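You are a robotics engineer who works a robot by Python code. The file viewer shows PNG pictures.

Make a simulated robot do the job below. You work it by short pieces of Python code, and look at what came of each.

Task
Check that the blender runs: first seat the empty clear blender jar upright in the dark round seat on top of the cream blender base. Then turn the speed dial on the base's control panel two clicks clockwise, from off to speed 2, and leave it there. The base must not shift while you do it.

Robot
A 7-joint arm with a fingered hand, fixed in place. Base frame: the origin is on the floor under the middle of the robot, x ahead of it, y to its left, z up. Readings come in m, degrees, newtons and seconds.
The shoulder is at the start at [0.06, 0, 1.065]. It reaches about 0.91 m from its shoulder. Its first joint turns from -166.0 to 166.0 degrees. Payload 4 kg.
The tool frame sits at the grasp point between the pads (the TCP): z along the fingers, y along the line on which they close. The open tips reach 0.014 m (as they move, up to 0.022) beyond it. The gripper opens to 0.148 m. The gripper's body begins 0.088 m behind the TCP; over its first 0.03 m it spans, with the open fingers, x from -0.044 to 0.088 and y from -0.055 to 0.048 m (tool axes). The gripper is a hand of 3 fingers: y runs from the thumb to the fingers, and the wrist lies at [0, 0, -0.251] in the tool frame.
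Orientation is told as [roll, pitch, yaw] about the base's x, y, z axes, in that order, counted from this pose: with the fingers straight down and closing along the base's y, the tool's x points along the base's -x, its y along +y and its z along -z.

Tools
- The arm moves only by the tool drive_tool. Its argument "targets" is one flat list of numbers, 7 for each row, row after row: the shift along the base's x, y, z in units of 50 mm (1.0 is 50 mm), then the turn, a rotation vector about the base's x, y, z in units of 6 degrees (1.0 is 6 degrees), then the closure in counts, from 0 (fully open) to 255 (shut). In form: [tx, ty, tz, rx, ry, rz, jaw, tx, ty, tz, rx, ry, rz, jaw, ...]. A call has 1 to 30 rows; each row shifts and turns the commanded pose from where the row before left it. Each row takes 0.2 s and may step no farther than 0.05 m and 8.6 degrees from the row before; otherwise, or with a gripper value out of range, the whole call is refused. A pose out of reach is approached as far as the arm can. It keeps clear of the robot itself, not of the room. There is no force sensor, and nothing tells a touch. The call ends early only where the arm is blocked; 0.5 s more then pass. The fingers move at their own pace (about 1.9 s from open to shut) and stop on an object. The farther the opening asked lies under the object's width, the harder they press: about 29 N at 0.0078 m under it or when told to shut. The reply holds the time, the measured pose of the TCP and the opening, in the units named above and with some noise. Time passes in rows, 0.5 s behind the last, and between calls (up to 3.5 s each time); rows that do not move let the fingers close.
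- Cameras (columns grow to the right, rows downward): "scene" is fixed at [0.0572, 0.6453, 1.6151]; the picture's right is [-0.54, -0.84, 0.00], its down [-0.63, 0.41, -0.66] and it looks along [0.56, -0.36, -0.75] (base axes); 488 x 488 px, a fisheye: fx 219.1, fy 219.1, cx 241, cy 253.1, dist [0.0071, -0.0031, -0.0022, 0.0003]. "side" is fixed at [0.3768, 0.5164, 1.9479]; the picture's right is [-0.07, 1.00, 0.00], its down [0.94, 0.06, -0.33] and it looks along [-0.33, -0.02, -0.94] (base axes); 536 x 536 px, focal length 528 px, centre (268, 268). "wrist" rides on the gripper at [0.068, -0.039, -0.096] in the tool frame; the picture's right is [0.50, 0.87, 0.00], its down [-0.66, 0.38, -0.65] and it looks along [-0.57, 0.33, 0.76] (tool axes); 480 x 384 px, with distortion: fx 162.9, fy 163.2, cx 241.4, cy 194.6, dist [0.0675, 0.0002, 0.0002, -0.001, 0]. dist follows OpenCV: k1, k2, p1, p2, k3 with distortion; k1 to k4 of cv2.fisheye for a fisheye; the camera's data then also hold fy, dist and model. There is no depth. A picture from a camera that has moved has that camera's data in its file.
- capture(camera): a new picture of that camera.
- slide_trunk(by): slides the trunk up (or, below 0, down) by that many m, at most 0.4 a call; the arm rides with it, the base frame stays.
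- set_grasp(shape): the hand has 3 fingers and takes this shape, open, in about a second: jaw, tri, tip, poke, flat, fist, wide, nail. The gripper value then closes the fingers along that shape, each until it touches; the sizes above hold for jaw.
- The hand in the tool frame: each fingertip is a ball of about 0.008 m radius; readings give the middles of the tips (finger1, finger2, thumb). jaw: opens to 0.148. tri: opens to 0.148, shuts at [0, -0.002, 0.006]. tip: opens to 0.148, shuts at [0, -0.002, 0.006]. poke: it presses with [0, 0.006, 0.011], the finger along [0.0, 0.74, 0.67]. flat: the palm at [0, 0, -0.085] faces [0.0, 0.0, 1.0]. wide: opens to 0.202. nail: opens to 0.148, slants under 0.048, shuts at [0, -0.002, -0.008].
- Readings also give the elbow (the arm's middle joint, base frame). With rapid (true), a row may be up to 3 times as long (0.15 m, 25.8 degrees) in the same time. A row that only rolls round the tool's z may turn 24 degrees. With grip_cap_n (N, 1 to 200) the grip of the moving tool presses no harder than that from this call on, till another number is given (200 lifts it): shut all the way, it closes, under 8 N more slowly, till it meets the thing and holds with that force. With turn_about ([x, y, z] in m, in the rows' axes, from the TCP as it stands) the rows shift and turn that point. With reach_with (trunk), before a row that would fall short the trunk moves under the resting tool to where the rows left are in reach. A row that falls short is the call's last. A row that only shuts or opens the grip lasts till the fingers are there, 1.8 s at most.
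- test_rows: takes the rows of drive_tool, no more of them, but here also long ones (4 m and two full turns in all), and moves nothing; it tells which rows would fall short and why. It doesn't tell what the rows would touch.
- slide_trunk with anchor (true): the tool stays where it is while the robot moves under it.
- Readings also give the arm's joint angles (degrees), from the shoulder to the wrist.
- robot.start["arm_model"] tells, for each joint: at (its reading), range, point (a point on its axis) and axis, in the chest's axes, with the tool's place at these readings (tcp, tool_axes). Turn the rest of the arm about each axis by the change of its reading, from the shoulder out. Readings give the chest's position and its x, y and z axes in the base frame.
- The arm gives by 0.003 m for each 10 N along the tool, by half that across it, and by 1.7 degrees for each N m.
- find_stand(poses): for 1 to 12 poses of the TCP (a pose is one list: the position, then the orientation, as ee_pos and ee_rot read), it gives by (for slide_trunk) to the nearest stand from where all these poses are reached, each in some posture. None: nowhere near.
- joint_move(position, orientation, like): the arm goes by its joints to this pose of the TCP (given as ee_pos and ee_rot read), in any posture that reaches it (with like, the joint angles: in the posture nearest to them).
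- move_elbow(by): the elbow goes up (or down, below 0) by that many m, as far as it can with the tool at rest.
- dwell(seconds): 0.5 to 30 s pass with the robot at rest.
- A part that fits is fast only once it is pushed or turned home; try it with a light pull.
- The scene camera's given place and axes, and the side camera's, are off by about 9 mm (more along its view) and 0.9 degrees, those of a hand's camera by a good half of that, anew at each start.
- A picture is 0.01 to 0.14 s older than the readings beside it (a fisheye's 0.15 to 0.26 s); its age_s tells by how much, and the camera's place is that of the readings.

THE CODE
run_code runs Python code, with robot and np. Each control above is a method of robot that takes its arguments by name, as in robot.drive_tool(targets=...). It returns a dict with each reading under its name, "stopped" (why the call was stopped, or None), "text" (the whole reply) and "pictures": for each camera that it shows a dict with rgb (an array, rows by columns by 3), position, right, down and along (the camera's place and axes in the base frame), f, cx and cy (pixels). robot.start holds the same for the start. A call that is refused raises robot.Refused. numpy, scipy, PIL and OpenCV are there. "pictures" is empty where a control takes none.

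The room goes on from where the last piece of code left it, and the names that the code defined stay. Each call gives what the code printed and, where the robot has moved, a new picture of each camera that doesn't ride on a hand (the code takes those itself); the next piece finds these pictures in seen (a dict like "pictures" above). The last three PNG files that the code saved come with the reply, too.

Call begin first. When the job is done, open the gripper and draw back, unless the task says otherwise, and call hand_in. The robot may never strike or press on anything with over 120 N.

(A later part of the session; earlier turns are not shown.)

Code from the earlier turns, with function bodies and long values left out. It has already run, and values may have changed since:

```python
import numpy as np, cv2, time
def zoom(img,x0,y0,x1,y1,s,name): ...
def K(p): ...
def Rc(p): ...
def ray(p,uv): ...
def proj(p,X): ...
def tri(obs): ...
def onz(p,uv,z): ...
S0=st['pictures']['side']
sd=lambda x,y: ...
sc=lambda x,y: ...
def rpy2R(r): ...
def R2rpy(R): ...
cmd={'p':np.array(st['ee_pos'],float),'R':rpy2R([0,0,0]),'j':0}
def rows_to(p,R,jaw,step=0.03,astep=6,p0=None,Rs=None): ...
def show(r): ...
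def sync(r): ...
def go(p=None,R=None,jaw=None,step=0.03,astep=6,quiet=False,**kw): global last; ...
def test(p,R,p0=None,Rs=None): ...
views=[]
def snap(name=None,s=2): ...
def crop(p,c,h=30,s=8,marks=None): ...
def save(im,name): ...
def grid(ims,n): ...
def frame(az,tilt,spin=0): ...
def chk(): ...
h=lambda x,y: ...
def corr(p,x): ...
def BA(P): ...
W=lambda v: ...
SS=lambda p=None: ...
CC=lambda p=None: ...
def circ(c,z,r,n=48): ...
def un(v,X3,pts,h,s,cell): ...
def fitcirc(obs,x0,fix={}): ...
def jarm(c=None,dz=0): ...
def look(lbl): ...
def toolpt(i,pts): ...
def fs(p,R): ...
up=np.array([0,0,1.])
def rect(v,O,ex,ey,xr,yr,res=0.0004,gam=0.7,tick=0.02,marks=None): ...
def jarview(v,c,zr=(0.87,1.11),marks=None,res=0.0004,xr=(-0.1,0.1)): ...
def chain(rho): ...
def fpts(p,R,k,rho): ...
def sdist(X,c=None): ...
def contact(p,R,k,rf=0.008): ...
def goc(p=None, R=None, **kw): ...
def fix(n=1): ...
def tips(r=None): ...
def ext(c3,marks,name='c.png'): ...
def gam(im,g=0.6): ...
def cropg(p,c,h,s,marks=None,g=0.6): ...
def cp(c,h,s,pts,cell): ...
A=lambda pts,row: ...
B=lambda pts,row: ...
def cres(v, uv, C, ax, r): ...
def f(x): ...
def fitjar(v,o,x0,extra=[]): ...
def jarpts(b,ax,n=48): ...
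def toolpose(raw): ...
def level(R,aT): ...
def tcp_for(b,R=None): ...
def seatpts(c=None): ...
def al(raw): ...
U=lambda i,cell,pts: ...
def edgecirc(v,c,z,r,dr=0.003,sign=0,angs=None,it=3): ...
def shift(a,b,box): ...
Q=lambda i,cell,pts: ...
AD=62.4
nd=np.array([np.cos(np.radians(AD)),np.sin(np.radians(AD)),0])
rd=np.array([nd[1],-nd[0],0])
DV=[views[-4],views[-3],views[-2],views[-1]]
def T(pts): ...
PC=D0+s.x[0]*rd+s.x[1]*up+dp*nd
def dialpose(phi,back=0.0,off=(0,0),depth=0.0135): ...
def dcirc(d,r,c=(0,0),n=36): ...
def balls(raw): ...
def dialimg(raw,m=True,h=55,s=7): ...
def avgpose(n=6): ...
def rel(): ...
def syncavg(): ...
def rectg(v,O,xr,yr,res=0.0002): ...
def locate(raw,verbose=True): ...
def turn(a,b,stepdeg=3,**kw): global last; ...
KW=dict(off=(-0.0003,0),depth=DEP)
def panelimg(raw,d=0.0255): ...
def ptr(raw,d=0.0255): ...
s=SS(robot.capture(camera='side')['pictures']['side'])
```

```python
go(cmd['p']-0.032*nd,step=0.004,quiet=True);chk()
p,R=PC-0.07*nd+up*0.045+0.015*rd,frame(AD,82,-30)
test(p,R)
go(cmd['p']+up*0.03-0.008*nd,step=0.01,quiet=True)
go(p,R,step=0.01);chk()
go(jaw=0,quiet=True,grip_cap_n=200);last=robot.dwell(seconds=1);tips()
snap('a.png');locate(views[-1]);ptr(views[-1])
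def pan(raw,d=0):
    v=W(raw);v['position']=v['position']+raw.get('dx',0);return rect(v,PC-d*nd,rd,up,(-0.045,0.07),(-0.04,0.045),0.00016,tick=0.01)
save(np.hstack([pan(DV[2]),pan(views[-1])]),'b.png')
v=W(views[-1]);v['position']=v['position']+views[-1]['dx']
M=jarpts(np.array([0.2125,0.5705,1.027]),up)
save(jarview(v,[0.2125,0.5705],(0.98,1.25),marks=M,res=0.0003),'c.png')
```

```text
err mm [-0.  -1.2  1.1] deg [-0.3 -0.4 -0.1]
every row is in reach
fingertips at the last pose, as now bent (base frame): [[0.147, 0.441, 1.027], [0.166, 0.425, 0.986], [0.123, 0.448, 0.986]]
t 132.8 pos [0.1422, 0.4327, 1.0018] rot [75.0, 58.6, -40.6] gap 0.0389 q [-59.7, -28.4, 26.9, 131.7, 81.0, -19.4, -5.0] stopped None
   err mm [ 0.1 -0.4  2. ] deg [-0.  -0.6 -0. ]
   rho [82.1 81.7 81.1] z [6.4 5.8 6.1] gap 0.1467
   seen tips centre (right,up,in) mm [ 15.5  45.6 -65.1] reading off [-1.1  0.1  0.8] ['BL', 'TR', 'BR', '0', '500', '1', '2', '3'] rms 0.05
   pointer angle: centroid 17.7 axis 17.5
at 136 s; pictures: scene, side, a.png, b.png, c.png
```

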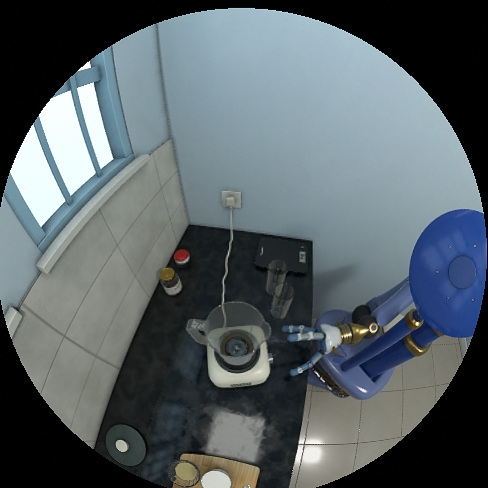

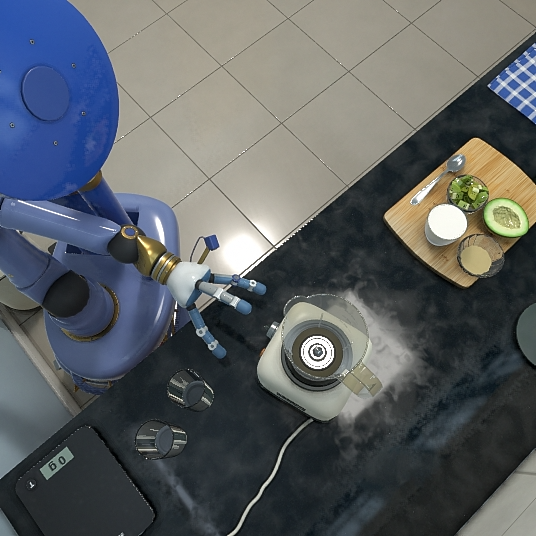

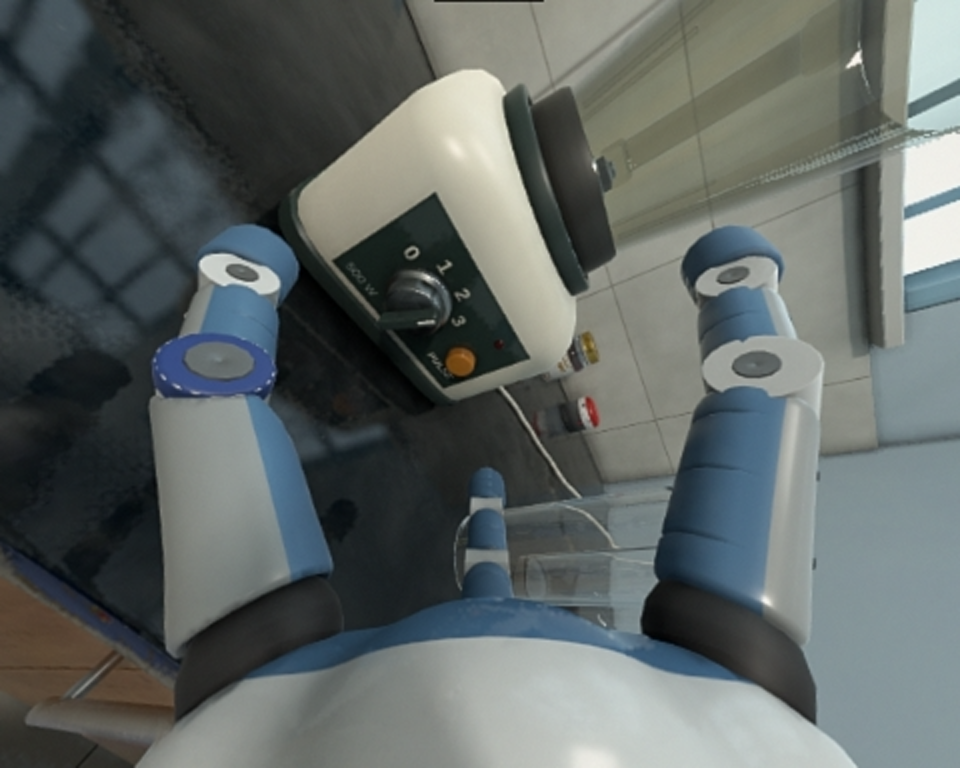

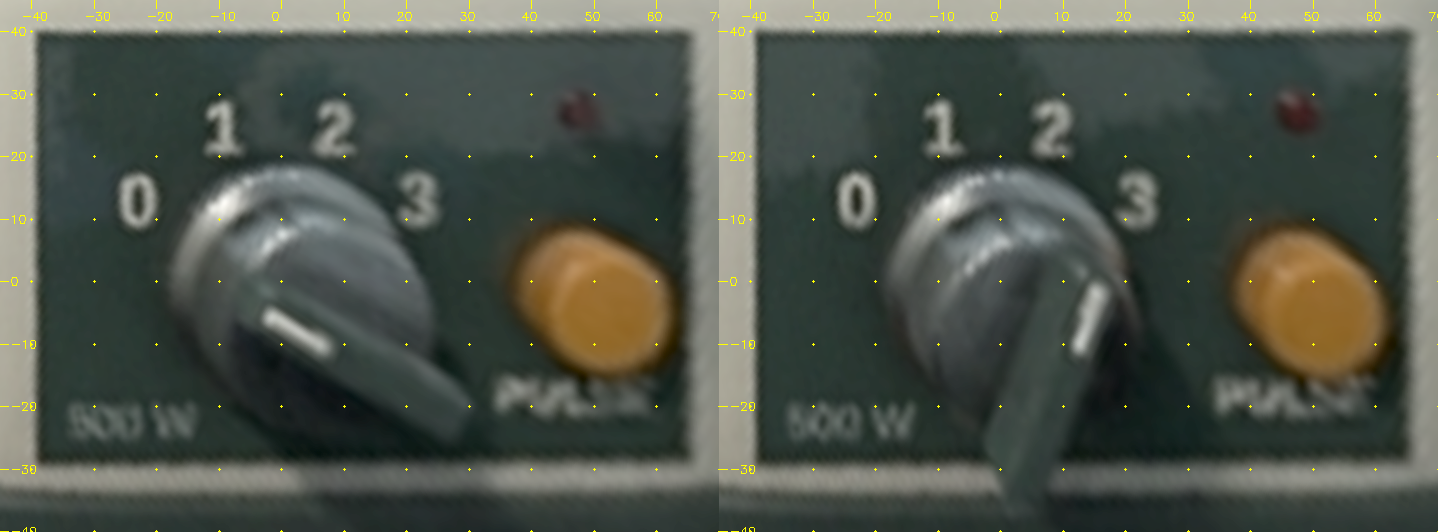

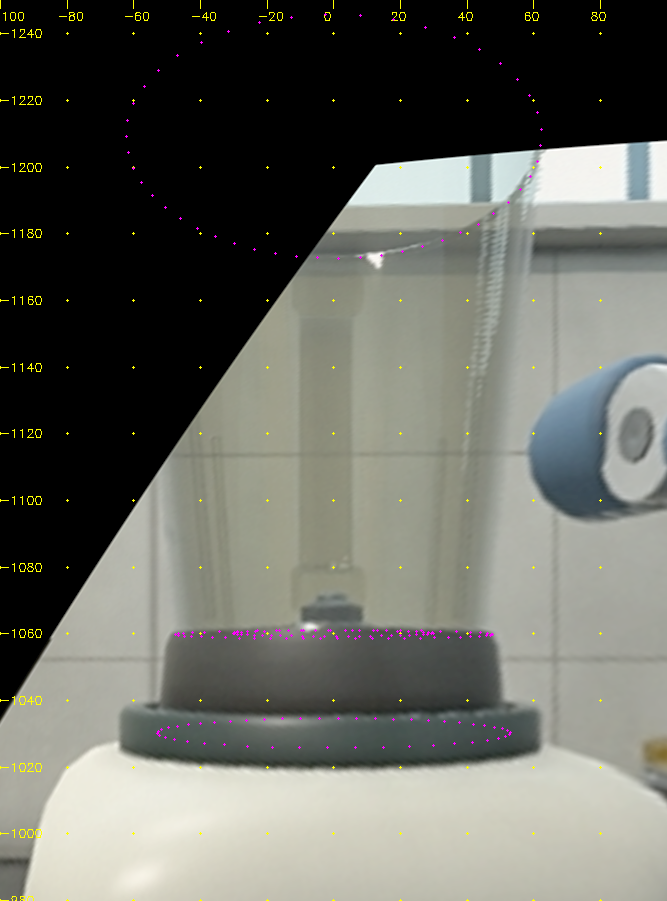

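```python
p,R=np.array([0.05,0.43,1.14]),frame(AD,65,-30)
test(p,R)
go(p,R,step=0.015);chk();last=robot.dwell(seconds=3)
snap('a.png');locate(views[-1]);ptr(views[-1])
s=SS(robot.capture(camera='side')['pictures']['side'])
for n,b in {'base':(255,375,330,425),'glass1':(165,368,216,412),'glass2':(132,418,190,462),'scale':(15,425,155,530),'board':(385,140,530,268),'lid':(512,300,534,370)}.items(): print(n,shift(S0,s,b))
print('disc',edgecirc(s,[0.2125,0.5705],1.027+0.035,0.028,sign=-1))
save(np.hstack([S0['rgb'],s['rgb'],cv2.absdiff(S0['rgb'],s['rgb'])]),'b.png')
```

```text
would fall short: row 3, 4 (row 3: the arm would meet the robot's body; short by 0.009 m and 1.0 degrees; no clear posture reaches the last pose from here; it does with the tool turned by [-8.0, 17.0, 23.0] degrees about the base axes; with reach_with the robot looks for a place from which the rows are in reach)
fingertips at the last pose, as now bent (base frame): [[0.069, 0.465, 1.213], [0.108, 0.386, 1.102], [-0.017, 0.452, 1.101]]
t 139.5 pos [0.079, 0.4297, 1.096] rot [55.3, 54.6, -57.3] gap 0.1467 q [-149.1, -22.3, -23.3, 103.0, 105.4, -68.6, -46.9] stopped None
   err mm [ 29.   -0.3 -44. ] deg [ 5.  -2.9 -0.1]
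   seen tips centre (right,up,in) mm [-39.5 139.4 -97.4] reading off [-0.7 -0.9  1.2] ['BL', 'TR', 'BR'] rms 0.09
   pointer angle: centroid 23.9 axis 19.5
base [-0.02  0.17]
glass1 [-0.01  0.01]
glass2 [-0. -0.]
scale [ 0.03 -0.02]
board [0.   0.02]
lid [-0.01  0.01]
disc [0.2121 0.5703 1.062  0.0282 0.1726]
at 143 s; pictures: scene, side, a.png, b.png
```

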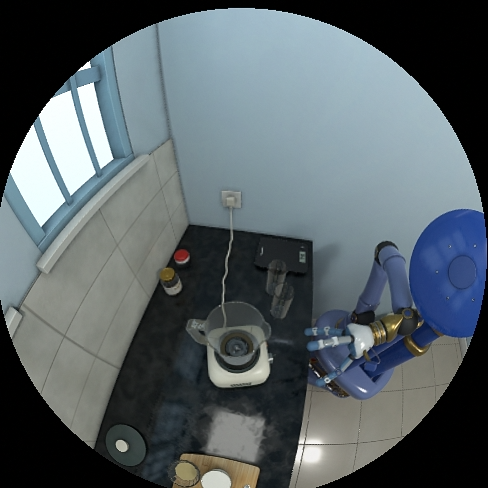

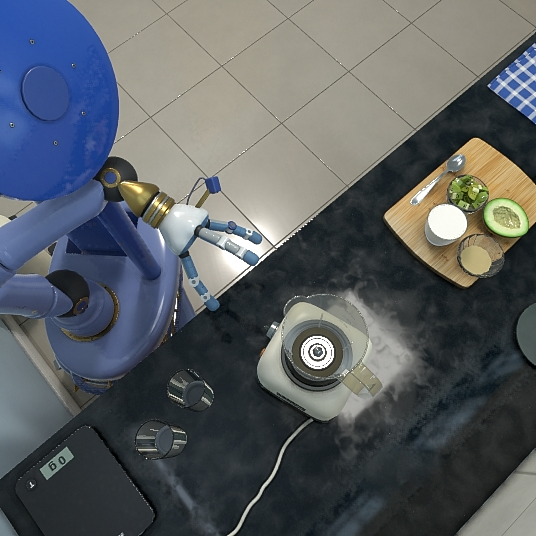

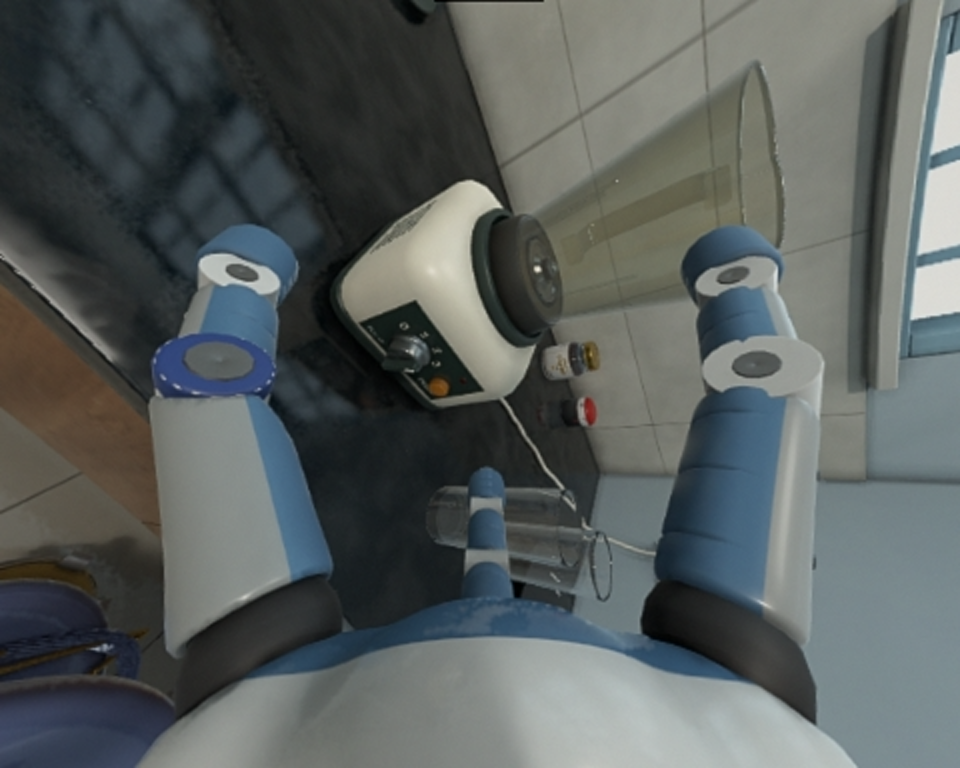

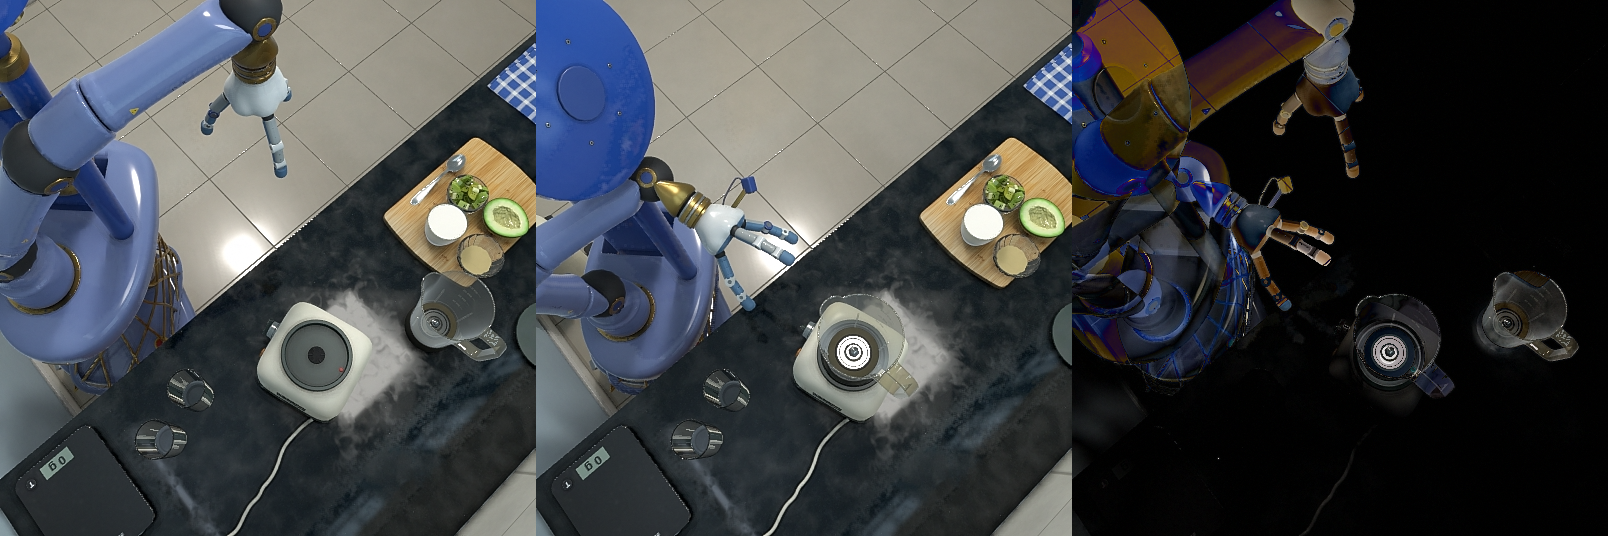

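```python
sync(last)
p=cmd['p']+np.array([0.012,0.002,-0.018]);r=test(p,cmd['R'])
if 'every row' in r['text']: go(p,step=0.008);chk();print(last['text'])
last=robot.dwell(seconds=2)
snap('a.png');locate(views[-1]);ptr(views[-1])
save(pan(views[-1],0.0255),'b.png')
```

```text
every row is in reach
fingertips at the last pose, as now bent (base frame): [[0.107, 0.461, 1.152], [0.151, 0.392, 1.036], [0.026, 0.458, 1.036]]
t 143.7 pos [0.0909, 0.4328, 1.0769] rot [55.5, 54.6, -57.2] gap 0.1467 q [-143.4, -23.1, -21.7, 107.3, 105.3, -64.0, -45.2] stopped None
   err mm [-0.2  1.1 -0.9] deg [0. 0. 0.]
time: 143.7
ee_pos: [0.0909, 0.4328, 1.0769]
ee_rot: [55.5, 54.6, -57.2]
finger_gap: 0.1467
shape: jaw
fingertips: [[0.0711, 0.0411, 0.0064], [-0.0704, 0.0414, 0.0058], [-0.0004, -0.0811, 0.0061]]
joint angles: [-143.4, -23.1, -21.7, 107.3, 105.3, -64.0, -45.2]
elbow: [0.1471, -0.0494, 1.0982]
joints allow a turn about the tool's z of: [220.0, -130.0]
trunk travel left (down, up): [-0.211, 0.379]
chest position: [-0.0008, 0.0009, 0.7763]
chest axes: [[1.0, 0.0, 0.0], [0.0, 1.0, -0.0001], [0.0, 0.0001, 1.0]]
   seen tips centre (right,up,in) mm [-29.  120.3 -89.8] reading off [-0.5  0.6  0.4] ['BL', 'TR', 'BR', '1'] rms 0.1
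   pointer angle: centroid 21.0 axis 22.1
at 146 s; pictures: scene, side, a.png, b.png
```

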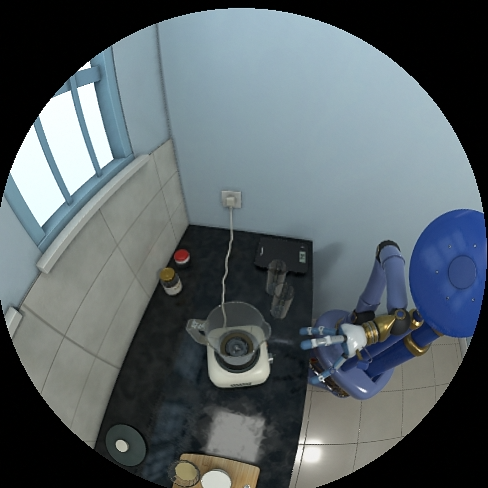

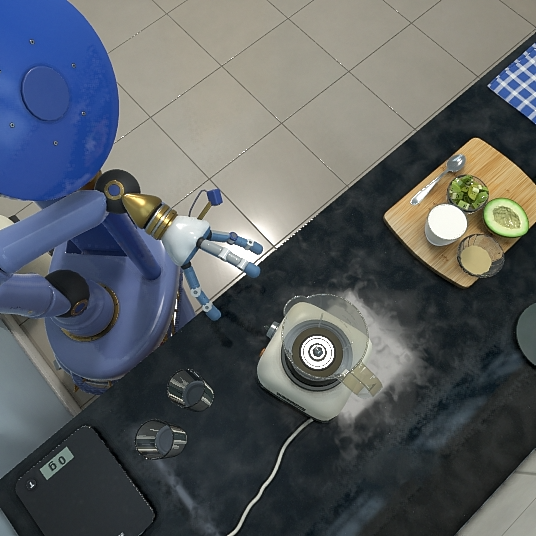

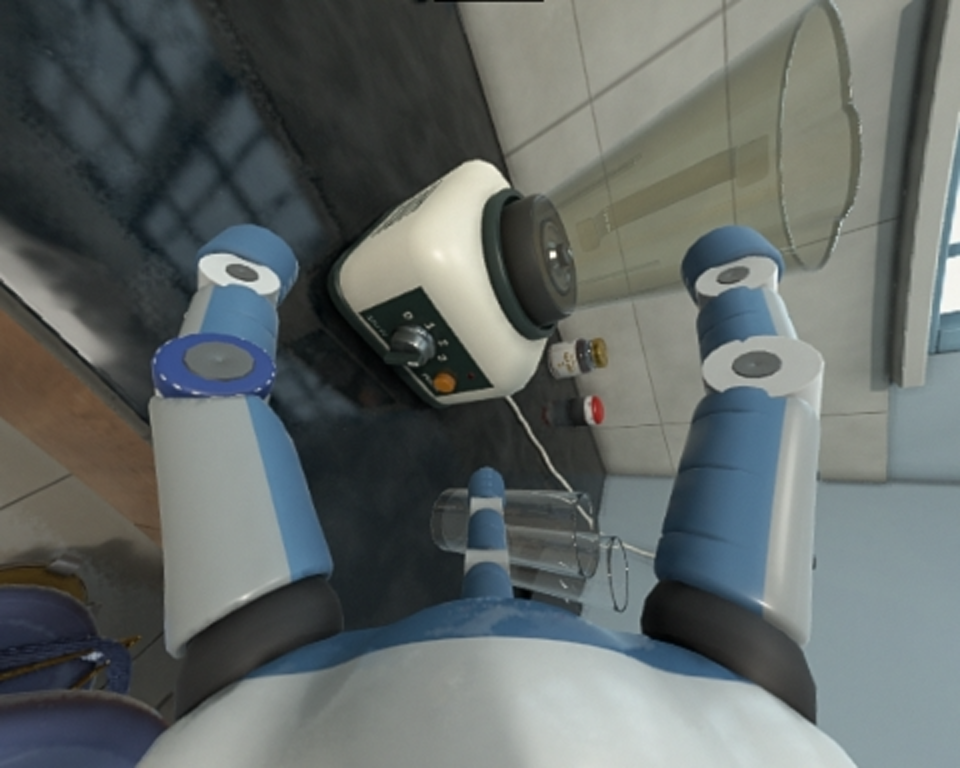

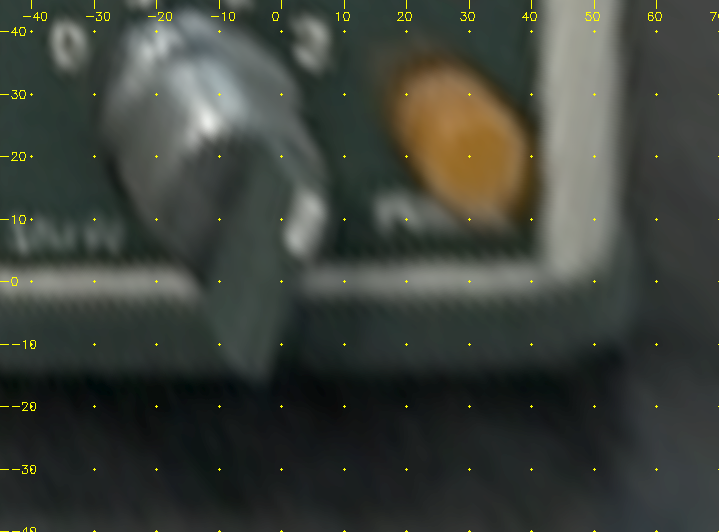

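Request:
hand_in()

```text
Handed in.
```

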